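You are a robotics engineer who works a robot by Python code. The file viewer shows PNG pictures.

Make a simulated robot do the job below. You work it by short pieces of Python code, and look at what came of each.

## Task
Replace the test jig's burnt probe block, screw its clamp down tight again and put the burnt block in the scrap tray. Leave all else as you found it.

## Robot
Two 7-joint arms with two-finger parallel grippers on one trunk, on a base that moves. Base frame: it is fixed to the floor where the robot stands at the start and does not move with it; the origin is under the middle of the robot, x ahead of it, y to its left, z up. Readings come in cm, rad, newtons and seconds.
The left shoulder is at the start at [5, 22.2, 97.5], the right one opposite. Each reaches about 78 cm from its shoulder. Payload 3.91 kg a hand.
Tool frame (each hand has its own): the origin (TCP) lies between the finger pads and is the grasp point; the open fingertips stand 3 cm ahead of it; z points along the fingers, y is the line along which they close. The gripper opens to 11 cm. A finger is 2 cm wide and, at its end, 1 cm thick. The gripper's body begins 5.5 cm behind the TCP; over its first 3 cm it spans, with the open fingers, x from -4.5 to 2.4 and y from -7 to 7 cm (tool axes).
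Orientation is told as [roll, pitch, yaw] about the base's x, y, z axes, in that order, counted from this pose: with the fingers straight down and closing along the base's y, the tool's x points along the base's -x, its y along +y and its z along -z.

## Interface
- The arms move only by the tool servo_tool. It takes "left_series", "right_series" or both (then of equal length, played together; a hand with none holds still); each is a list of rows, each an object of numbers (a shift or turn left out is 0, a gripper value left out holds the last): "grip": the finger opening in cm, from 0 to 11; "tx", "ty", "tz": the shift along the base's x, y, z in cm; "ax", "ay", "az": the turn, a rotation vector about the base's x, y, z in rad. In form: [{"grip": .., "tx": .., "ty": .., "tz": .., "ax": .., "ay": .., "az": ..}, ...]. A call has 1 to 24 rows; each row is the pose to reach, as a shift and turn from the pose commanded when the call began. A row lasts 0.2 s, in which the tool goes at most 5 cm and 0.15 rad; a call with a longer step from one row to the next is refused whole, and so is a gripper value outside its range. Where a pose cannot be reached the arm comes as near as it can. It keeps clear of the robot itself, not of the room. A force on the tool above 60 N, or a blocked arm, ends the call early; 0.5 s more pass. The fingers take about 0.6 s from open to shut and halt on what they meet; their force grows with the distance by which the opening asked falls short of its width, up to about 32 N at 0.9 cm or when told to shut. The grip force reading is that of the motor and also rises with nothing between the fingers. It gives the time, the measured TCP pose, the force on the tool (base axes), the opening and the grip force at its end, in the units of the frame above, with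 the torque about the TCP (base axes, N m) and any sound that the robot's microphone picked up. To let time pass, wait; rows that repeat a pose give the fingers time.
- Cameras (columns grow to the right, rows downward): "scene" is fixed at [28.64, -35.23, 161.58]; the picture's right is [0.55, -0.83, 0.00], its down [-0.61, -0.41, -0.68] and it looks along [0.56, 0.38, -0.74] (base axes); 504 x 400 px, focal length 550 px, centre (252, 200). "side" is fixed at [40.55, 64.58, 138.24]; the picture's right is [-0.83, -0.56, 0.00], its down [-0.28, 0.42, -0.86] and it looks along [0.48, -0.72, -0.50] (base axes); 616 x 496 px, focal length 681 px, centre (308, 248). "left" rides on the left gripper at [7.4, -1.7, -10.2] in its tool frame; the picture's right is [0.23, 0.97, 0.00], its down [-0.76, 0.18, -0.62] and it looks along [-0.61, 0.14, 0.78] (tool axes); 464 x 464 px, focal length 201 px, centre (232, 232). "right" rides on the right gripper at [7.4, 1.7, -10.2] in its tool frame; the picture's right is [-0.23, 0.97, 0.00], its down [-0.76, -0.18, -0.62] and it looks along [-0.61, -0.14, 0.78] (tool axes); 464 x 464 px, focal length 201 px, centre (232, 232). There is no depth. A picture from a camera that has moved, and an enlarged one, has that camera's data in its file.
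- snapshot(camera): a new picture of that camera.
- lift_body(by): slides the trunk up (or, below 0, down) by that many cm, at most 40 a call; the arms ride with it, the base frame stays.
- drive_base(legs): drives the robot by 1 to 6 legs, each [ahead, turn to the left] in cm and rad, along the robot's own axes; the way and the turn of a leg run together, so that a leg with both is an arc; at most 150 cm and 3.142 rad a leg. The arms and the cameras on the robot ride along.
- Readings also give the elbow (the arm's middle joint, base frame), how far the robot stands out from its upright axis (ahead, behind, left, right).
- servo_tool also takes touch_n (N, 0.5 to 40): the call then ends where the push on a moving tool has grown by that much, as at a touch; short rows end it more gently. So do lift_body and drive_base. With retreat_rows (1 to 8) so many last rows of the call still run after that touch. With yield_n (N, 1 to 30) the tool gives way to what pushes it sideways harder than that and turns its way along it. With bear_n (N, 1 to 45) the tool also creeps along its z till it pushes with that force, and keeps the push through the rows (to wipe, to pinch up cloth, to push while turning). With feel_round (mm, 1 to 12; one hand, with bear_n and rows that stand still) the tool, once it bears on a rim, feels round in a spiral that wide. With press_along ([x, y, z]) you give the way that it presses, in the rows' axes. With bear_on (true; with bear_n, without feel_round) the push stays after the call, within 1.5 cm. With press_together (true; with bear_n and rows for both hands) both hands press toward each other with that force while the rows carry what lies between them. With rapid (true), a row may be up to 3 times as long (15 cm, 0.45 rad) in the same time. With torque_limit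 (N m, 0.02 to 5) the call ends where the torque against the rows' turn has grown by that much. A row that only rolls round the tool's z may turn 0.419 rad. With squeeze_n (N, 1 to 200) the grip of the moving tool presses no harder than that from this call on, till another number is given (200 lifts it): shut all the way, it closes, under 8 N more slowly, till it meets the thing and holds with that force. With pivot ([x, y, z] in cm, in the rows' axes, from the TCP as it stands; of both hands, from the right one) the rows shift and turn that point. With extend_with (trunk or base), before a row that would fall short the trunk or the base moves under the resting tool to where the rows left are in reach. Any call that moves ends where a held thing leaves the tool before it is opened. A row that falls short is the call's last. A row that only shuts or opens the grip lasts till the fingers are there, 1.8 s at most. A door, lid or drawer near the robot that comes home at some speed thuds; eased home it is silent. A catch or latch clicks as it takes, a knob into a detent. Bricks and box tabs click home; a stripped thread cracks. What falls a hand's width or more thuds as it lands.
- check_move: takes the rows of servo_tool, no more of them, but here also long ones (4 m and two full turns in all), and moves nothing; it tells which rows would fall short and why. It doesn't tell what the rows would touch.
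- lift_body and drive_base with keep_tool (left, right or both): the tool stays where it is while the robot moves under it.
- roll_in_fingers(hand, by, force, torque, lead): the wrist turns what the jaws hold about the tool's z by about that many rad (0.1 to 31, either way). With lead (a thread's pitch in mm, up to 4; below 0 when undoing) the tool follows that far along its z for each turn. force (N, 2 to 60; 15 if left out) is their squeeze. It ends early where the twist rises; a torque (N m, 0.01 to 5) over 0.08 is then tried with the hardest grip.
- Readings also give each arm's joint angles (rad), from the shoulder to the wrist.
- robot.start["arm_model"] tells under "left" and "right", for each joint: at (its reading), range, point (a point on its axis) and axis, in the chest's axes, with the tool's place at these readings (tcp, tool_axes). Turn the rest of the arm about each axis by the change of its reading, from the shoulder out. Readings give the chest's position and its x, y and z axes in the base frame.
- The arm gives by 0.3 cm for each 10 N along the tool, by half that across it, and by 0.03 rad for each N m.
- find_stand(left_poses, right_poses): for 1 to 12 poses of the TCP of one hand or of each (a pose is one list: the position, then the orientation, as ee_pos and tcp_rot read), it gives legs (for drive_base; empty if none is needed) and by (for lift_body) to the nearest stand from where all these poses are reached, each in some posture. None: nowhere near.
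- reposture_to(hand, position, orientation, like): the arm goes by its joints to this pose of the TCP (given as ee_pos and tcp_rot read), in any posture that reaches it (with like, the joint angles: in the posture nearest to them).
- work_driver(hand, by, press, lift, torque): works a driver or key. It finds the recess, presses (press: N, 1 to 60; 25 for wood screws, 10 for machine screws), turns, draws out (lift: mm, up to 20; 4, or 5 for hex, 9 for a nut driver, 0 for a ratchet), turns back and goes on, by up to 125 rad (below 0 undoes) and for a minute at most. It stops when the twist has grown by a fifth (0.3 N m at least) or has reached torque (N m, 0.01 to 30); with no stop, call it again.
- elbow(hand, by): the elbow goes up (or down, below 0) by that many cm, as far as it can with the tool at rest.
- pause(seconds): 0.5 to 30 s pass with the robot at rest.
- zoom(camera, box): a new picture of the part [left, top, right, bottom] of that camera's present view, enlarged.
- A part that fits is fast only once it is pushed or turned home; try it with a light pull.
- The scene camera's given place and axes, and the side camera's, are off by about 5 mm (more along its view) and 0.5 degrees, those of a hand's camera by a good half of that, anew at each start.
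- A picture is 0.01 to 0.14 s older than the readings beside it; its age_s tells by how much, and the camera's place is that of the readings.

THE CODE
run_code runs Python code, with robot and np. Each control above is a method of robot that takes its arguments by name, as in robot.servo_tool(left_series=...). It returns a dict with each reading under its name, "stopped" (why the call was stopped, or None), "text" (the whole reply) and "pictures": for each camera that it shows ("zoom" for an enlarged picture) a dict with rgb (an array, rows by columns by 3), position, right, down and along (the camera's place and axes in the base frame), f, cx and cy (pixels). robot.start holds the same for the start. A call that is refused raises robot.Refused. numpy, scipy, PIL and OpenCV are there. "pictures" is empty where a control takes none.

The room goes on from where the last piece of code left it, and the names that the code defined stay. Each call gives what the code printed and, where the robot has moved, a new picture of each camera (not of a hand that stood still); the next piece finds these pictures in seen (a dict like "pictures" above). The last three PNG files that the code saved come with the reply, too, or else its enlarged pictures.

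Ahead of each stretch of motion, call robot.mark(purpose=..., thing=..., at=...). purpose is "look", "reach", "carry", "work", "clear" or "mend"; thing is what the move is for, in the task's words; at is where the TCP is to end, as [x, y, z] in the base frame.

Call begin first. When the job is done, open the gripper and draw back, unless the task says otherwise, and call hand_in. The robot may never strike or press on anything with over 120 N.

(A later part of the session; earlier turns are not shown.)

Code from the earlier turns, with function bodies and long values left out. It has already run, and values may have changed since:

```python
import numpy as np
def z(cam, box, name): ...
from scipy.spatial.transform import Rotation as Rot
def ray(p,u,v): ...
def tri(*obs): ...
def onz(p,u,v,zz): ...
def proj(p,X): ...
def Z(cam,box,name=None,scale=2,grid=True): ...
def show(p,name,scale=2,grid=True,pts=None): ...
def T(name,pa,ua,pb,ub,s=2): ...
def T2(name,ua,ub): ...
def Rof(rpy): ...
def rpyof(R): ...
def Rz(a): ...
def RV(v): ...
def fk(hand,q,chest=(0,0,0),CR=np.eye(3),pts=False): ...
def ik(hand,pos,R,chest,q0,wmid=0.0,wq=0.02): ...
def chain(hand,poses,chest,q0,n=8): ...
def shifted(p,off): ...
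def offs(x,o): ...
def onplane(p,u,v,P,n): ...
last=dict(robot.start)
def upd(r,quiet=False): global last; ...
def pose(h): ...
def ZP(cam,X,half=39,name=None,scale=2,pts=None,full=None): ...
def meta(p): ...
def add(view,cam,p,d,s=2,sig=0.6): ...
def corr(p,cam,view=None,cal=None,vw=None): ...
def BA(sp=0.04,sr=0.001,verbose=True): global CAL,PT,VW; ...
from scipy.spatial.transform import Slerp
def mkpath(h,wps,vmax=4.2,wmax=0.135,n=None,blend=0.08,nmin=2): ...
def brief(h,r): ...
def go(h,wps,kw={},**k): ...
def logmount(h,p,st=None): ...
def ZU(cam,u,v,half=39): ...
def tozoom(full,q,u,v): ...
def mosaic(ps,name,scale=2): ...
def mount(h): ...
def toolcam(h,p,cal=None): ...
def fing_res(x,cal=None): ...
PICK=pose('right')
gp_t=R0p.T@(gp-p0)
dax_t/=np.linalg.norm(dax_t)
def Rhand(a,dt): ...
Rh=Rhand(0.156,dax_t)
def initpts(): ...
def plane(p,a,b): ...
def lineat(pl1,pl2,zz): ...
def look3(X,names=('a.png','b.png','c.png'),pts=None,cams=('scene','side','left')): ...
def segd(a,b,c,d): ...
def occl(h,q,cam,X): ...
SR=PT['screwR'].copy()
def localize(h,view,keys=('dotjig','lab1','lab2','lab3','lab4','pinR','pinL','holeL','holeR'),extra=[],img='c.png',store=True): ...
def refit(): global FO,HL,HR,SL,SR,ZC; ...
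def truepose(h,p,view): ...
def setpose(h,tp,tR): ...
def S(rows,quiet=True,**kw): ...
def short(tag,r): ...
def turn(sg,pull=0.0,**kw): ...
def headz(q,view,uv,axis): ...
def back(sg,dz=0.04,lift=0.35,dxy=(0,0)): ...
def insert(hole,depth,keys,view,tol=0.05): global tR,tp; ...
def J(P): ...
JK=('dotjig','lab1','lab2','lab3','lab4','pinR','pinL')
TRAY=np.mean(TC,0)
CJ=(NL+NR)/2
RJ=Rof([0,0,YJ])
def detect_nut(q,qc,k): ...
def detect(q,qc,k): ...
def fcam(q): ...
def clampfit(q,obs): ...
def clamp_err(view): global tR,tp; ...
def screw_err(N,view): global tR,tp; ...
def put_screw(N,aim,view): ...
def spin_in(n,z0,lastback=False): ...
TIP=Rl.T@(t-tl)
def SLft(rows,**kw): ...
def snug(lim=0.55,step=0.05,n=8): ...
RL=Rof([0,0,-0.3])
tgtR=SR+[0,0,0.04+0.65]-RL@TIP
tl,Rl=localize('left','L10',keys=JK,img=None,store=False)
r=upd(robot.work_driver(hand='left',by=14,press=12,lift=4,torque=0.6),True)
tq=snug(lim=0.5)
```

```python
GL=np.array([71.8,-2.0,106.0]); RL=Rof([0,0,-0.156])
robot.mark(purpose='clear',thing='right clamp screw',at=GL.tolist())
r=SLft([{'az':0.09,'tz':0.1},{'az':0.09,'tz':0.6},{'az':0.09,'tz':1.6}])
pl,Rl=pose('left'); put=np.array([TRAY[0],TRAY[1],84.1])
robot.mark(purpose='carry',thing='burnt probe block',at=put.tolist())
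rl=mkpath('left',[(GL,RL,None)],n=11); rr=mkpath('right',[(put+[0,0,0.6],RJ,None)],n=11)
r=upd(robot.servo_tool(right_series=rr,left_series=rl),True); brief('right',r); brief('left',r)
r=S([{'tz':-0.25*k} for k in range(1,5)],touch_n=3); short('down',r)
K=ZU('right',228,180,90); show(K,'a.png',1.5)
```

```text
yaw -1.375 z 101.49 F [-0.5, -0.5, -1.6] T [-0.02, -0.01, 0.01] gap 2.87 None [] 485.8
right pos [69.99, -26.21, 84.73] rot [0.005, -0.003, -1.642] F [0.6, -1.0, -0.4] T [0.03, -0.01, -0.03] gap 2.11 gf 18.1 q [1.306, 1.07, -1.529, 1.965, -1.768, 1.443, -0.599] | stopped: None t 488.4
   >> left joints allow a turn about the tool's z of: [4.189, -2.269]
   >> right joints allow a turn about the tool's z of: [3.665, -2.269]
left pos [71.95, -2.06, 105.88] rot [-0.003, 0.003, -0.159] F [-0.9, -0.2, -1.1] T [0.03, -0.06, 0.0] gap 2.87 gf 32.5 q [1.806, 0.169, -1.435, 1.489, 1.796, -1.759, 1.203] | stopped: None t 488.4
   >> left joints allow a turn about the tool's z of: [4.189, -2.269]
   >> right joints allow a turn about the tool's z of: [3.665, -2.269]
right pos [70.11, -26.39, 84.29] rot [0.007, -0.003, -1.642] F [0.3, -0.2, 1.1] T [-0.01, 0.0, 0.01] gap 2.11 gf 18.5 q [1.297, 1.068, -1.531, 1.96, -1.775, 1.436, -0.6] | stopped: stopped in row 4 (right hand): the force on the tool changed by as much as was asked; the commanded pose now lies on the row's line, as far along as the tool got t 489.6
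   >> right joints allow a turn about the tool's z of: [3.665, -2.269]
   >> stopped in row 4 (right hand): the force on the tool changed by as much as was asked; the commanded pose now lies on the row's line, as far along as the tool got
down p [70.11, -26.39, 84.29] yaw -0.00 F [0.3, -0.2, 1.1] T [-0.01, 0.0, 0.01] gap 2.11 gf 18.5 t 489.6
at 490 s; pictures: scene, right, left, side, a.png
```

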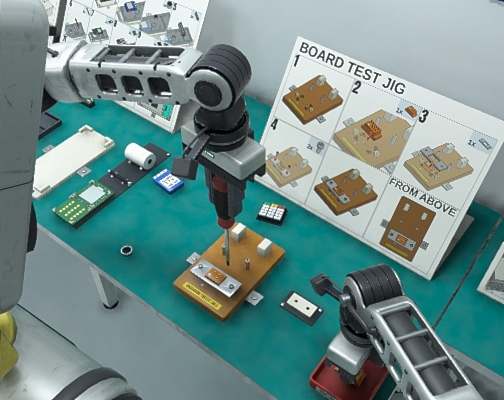

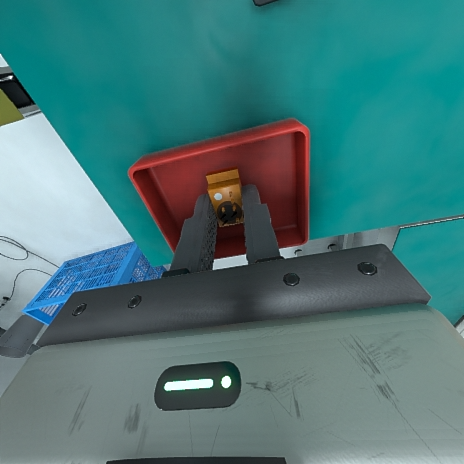

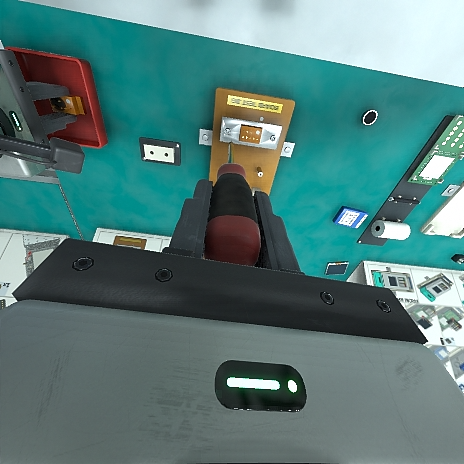

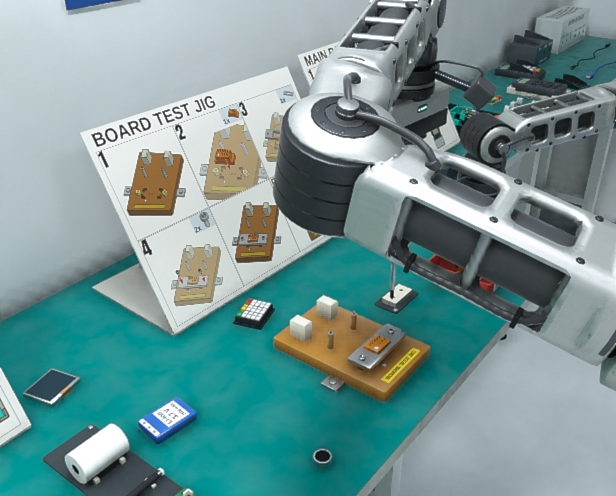

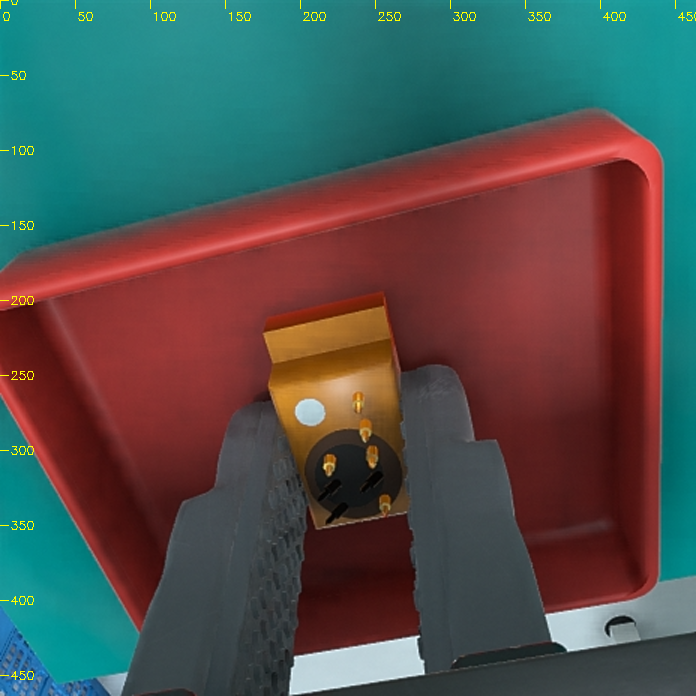

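```python
robot.mark(purpose='clear',thing='burnt probe block',at=(put+[0,0,5]).tolist())
r=S([{'grip':4.0}]); short('open',r)
tl,Rl=localize('left','L11',keys=JK,img=None,store=False)
G=tl+Rl@np.array([0.03,0.03,17.2-12.15]); ph=G-Rh@gp_t; print(G,ph)
pr,Rr=pose('right')
rows=mkpath('right',[(pr+[0,0,5],RJ,4.5),(ph-Rh[:,2]*6,Rh,5.5),(ph,Rh,5.5)],vmax=3.0,blend=0.12)
c=robot.check_move(right_series=rows)['text']; print(len(rows),c)
if c.startswith('every'):
    robot.mark(purpose='reach',thing='screwdriver',at=ph.tolist())
    r=S(rows,quiet=False); brief('left',r)
    C2=ZP('scene',G,60); show(C2,'a.png',1.5); K=ZU('right',225,170,100); show(K,'b.png',1.5)
```

```text
open p [70.12, -26.39, 84.29] yaw -0.00 F [0.4, -0.3, 0.2] T [0.02, 0.0, 0.0] gap 4.01 gf 0.1 t 490.1
L11 corr [-0.024  0.068 -0.021] [ 1.234  0.407 -1.317] {'dotjig': [-0.1, 0.2], 'lab1': [-0.6, 0.5], 'lab2': [-0.5, 0.1], 'lab3': [0.4, 0.4], 'lab4': [1.0, -5.8], 'pinL': [0.3, 0.4]}
[ 71.923  -2.107 100.797] [ 71.578  -4.298 100.973]
17 every row is in reach
right pos [71.48, -4.19, 100.89] rot [0.052, 1.508, -1.668] F [-0.4, -0.6, 0.1] T [0.01, -0.01, -0.02] gap 5.5 gf 0.1 q [0.934, 0.951, -1.136, 2.005, -0.607, 0.476, -1.333] | stopped: None t 493.9
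   >> right joints allow a turn about the tool's z of: [5.76, -2.094]
left pos [71.92, -2.08, 105.87] rot [-0.005, 0.003, -0.162] F [-0.3, 0.2, -1.3] T [-0.01, -0.01, 0.01] gap 2.87 gf 32.1 q [1.806, 0.169, -1.435, 1.489, 1.796, -1.759, 1.201] | stopped: None t 493.9
   >> right joints allow a turn about the tool's z of: [5.76, -2.094]
at 494 s; pictures: scene, right, side, a.png, b.png
```

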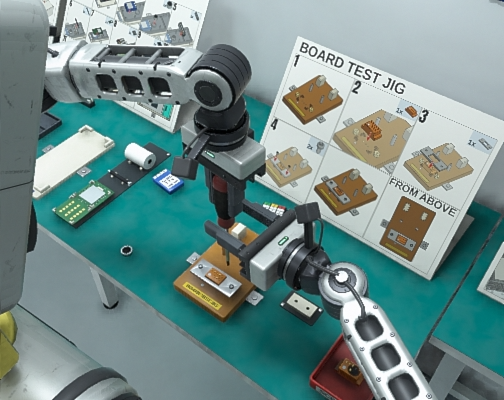

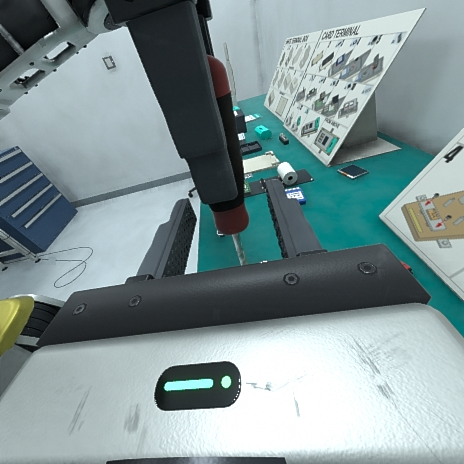

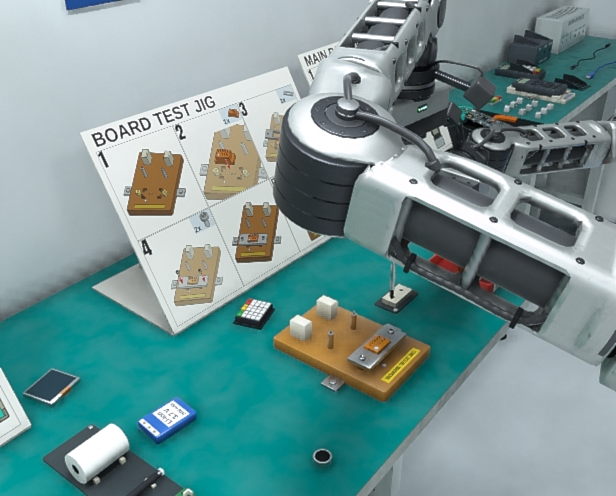

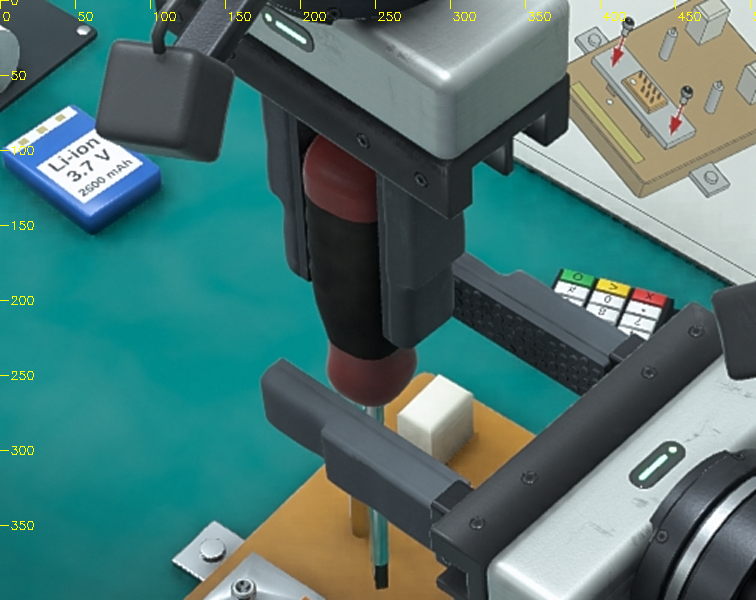

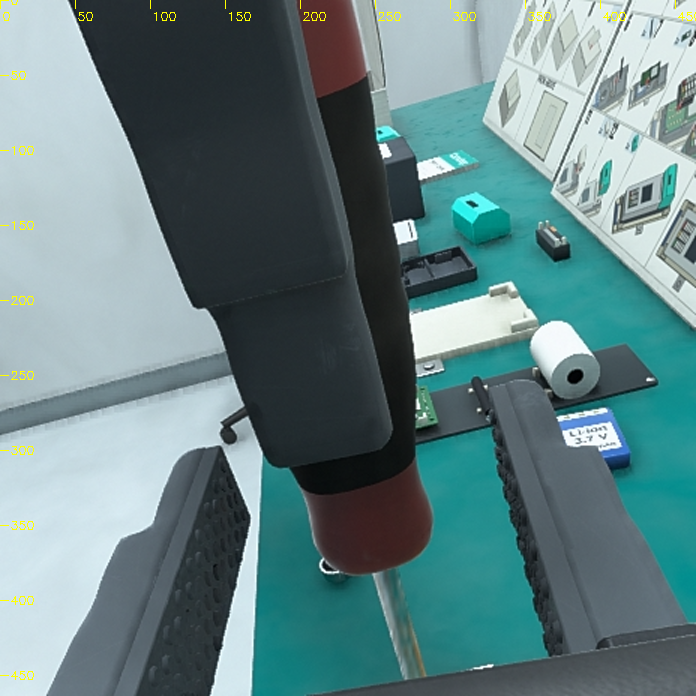

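```python
r=S([{'grip':0}],squeeze_n=200); short('shut',r)
if 2.5<r['right_finger_gap']<2.95 and r['right_finger_force']>25:
    pl,Rl=pose('left'); LEND=np.array([62,20,112.])
    robot.mark(purpose='clear',thing='screwdriver',at=LEND.tolist())
    last['left_finger_gap']=6.0
    rows=[{'grip':6.0}]+mkpath('left',[(pl+[0,0,9.5],Rl,6.0),(LEND,Rof([0,0,0]),9.0)],vmax=3.2,blend=0.1)
    r=upd(robot.servo_tool(left_series=rows),True); brief('left',r); brief('right',r)
    show(robot.snapshot(camera='right')['pictures']['right'],'a.png',1)
```

```text
shut p [71.45, -4.23, 100.89] yaw -0.03 F [-0.5, 2.2, 0.1] T [-0.04, 0.02, 0.1] gap 2.65 gf 32.1 t 495.2
left pos [62.04, 19.95, 111.96] rot [0.001, -0.004, 0.0] F [0.0, -0.5, 0.4] T [0.0, -0.02, -0.01] gap 8.89 gf 0.0 q [2.093, 0.955, -1.447, 2.094, 2.124, -1.874, 1.248] | stopped: None t 498.7
   >> left joints allow a turn about the tool's z of: [4.189, -1.92]
right pos [71.74, -4.27, 100.96] rot [0.049, 1.507, -1.675] F [-0.3, 0.7, 0.2] T [-0.01, -0.01, -0.03] gap 2.64 gf 32.0 q [0.93, 0.955, -1.136, 2.007, -0.609, 0.473, -1.335] | stopped: None t 498.7
   >> left joints allow a turn about the tool's z of: [4.189, -1.92]
at 499 s; pictures: scene, right, left, side, a.png
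```

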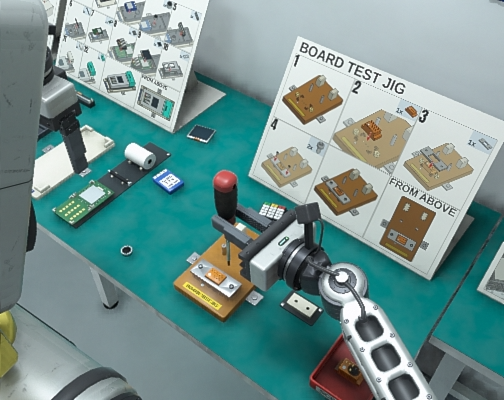

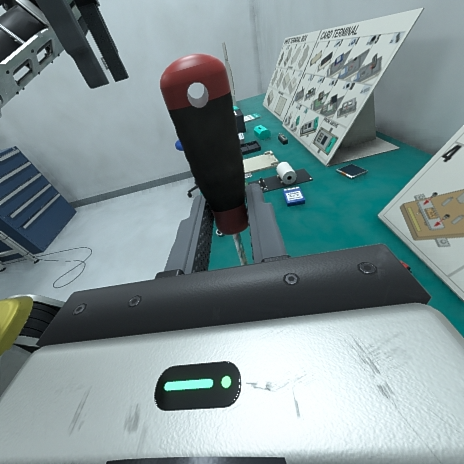

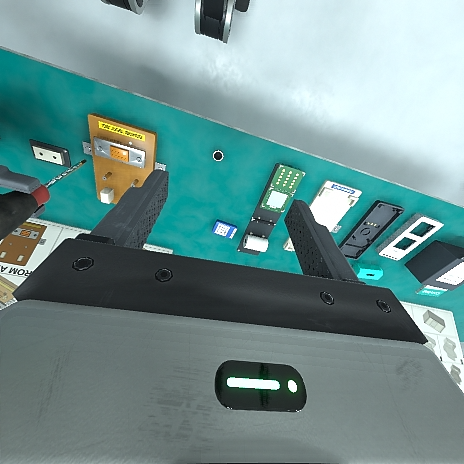

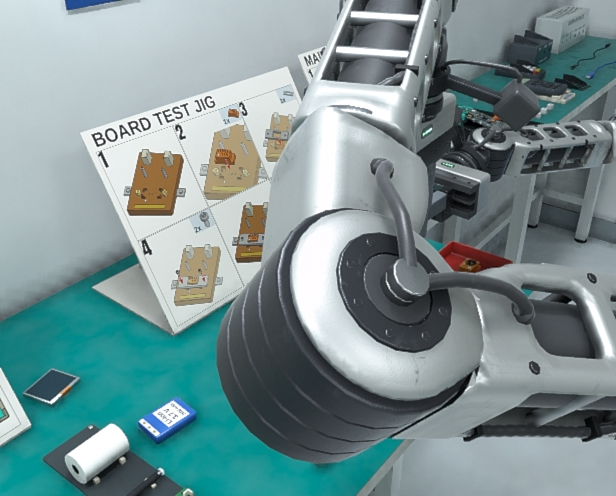

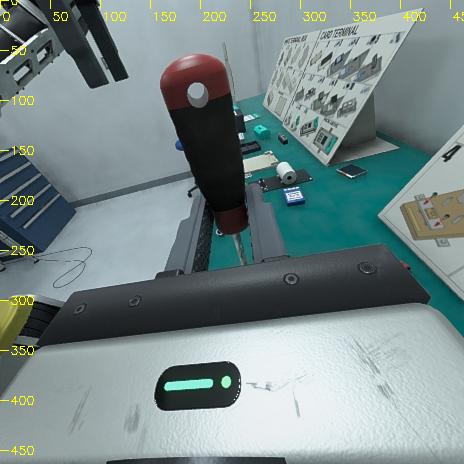

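```python
pp,Rp=PICK; Rp=Rof([0,0,rpyof(Rp)[2]]); pr,Rr=pose('right')
Rm=Slerp([0,1],Rot.from_matrix([Rp,Rr]))(0.3).as_matrix()
rows=mkpath('right',[([84,-15,96.5],Rm,None),(pp+[-0.3,0,6],Rp,None),(pp+[0,0,0.7],Rp,None)],vmax=2.8)
tips=np.array([pr+[w['tx'],w['ty'],w['tz']]+RV([w['ax'],w['ay'],w['az']])@Rr@(gp_t-12.2*dax_t) for w in rows]); print(tips.round(1).tolist())
robot.mark(purpose='carry',thing='screwdriver',at=pp.tolist())
r=S(rows,quiet=False)
if r['stopped'] is None:
    r=S([{'tz':-0.22*k} for k in range(1,5)],touch_n=3); short('down',r)
K=ZU('right',225,170,120); show(K,'b.png',1.5)
```

```text
[[72.5, -3.0, 88.3], [73.3, -4.9, 87.9], [74.5, -7.8, 87.4], [75.8, -10.6, 87.0], [77.0, -13.4, 86.9], [78.2, -16.1, 87.0], [79.5, -18.8, 87.2], [80.7, -21.3, 87.7], [82.0, -23.7, 88.1], [83.2, -25.8, 88.0], [84.5, -27.7, 87.5], [85.7, -29.4, 87.0], [86.7, -30.6, 86.1], [87.1, -30.9, 83.9], [87.2, -30.9, 82.2], [87.3, -30.9, 81.3]]
right pos [88.89, -18.94, 84.28] rot [-0.002, 0.001, -1.73] F [0.6, 0.9, 0.5] T [0.0, 0.01, -0.03] gap 2.63 gf 31.7 q [1.531, 0.368, -1.848, 0.909, -1.417, 1.318, -0.888] | stopped: None t 502.4
   >> right joints allow a turn about the tool's z of: [3.84, -2.094]
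down p [88.93, -18.88, 83.49] yaw -0.09 F [0.0, -0.1, 0.2] T [0.03, -0.03, 0.04] gap 2.63 gf 31.3 t 503.6
at 504 s; pictures: scene, right, side, b.png
```

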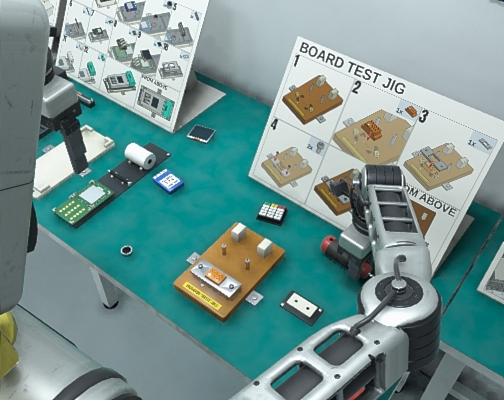

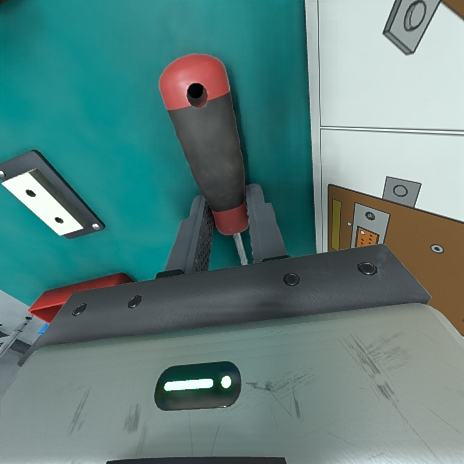

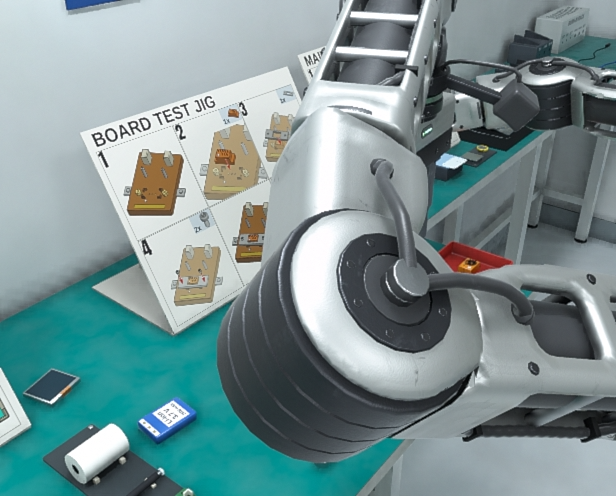

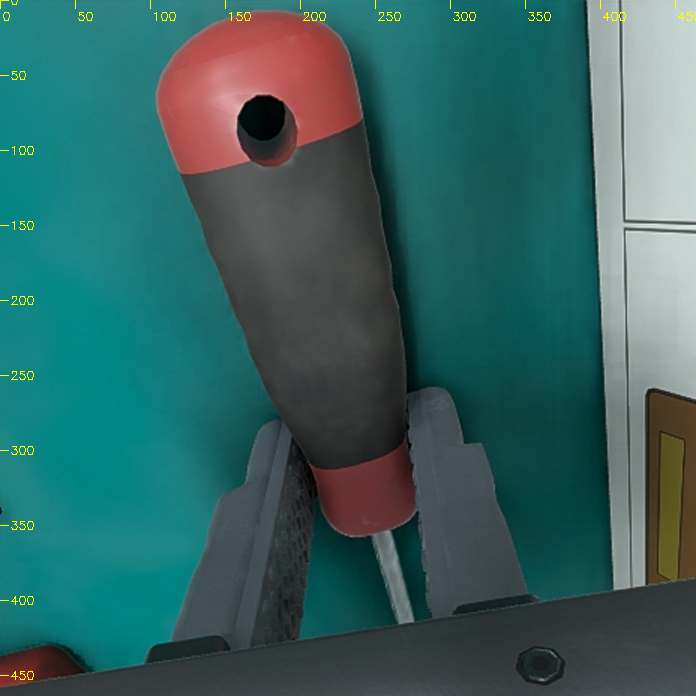

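```python
REND=np.array([62,-20,108.]); pr,Rr=pose('right')
robot.mark(purpose='clear',thing='screwdriver',at=REND.tolist())
last['right_finger_gap']=5.0
rows=[{'grip':5.0}]+mkpath('right',[(pr+[0,0,7],Rr,5.0),(REND,Rof([0,0,-0.6]),9.0)],vmax=3.6,blend=0.12)
r=S(rows,quiet=False)
Fa=Z('scene',[175,245,259,312],'a.png')
Fb=ZP('right',[76,-14,81],110); show(Fb,'b.png')
Fc=ZP('left',CJ,39); show(Fc,'c.png')
```

```text
right pos [62.2, -20.0, 108.07] rot [0.005, -0.002, -0.607] F [-0.3, 0.5, 0.0] T [0.0, 0.0, 0.01] gap 8.98 gf 0.0 q [2.115, 0.986, -1.6, 2.175, -1.08, 1.74, -1.314] | stopped: None t 507.1
   >> right joints allow a turn about the tool's z of: [4.712, -1.745]
at 507 s; pictures: scene, right, side, a.png, b.png, c.png
```

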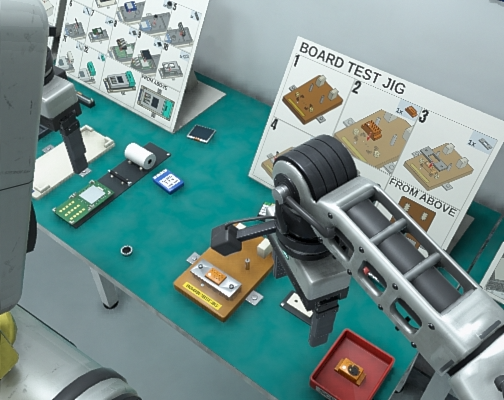

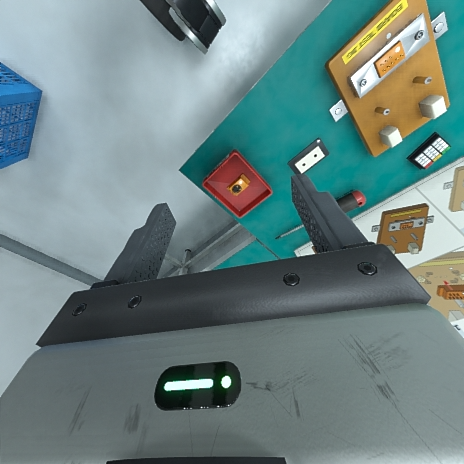

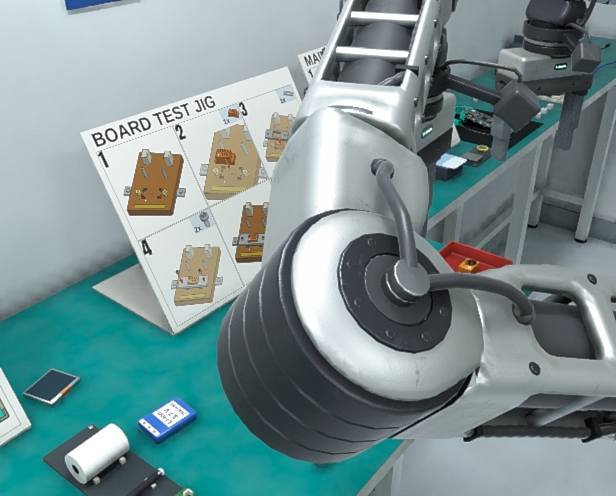

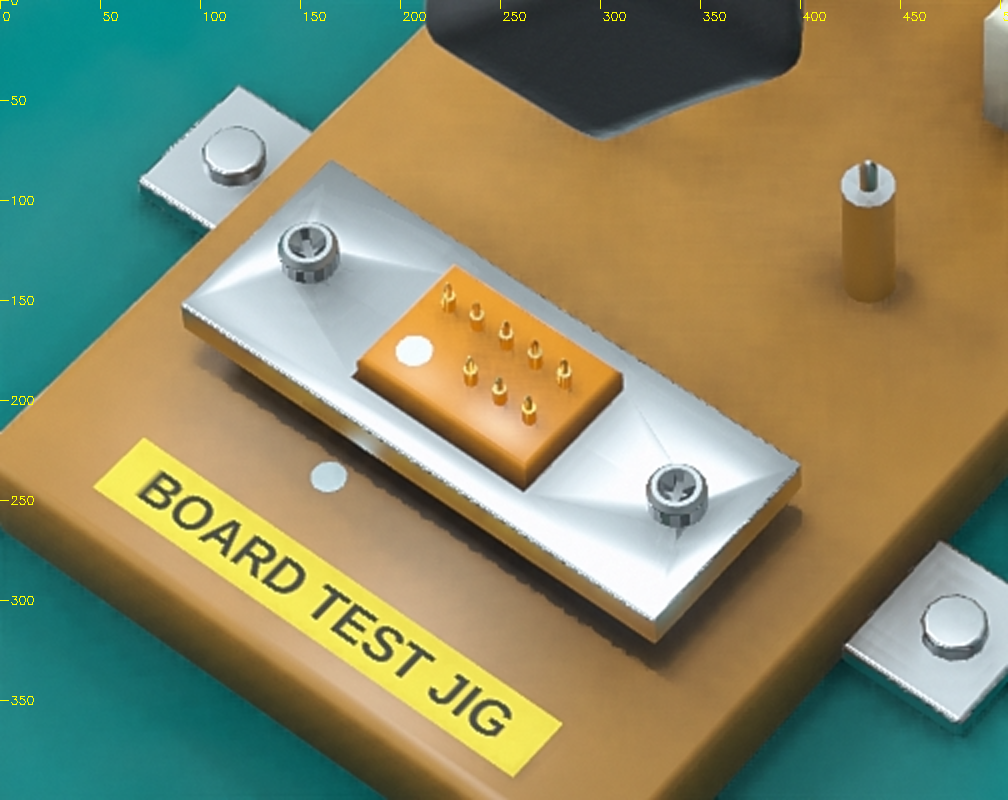

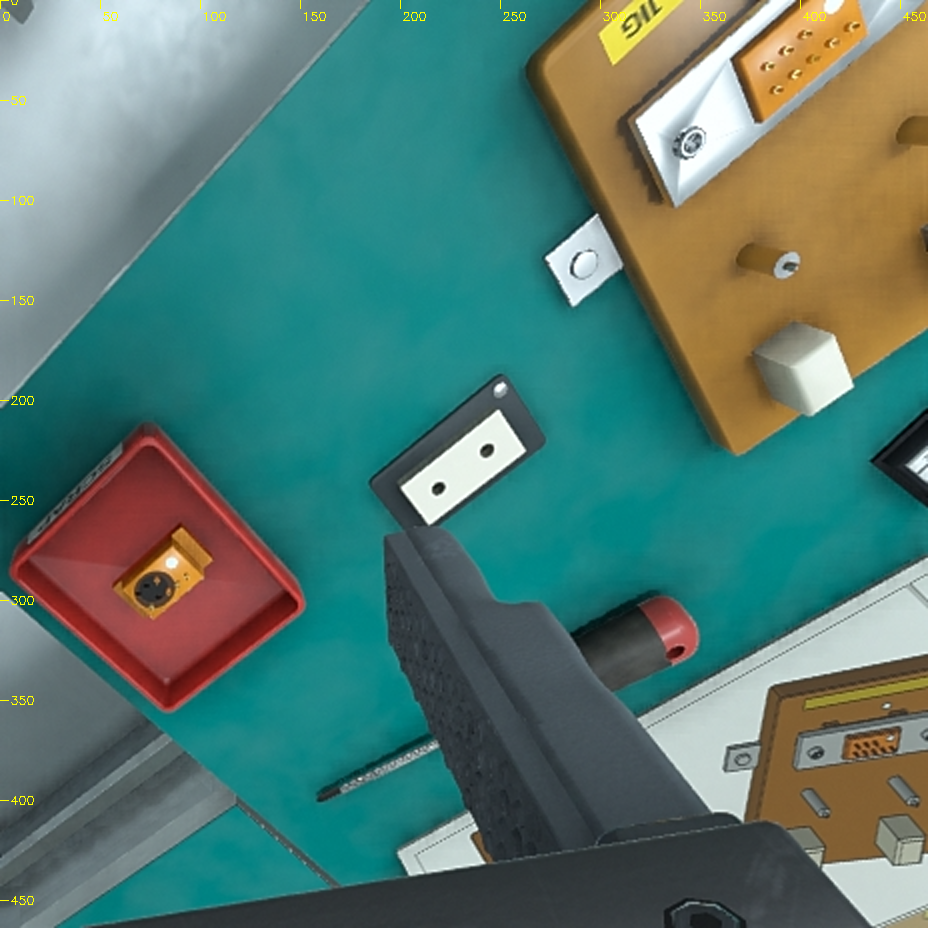

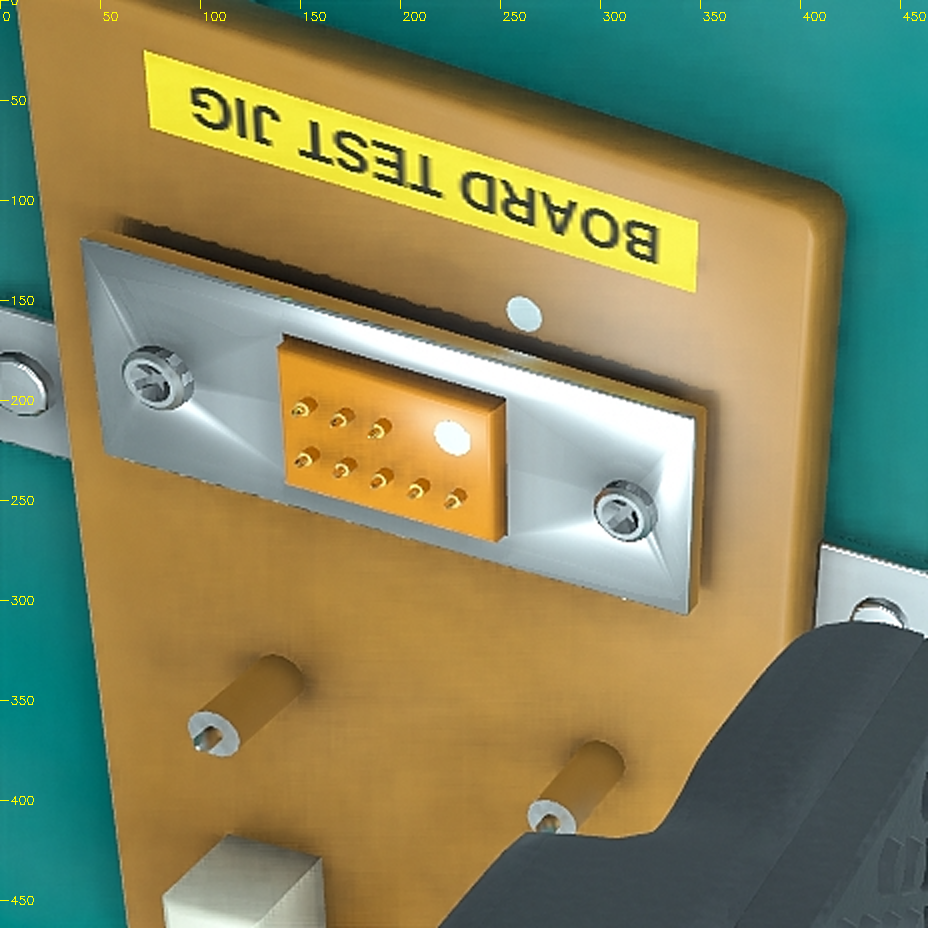

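Request:
hand_in()

```text
Handed in.
```

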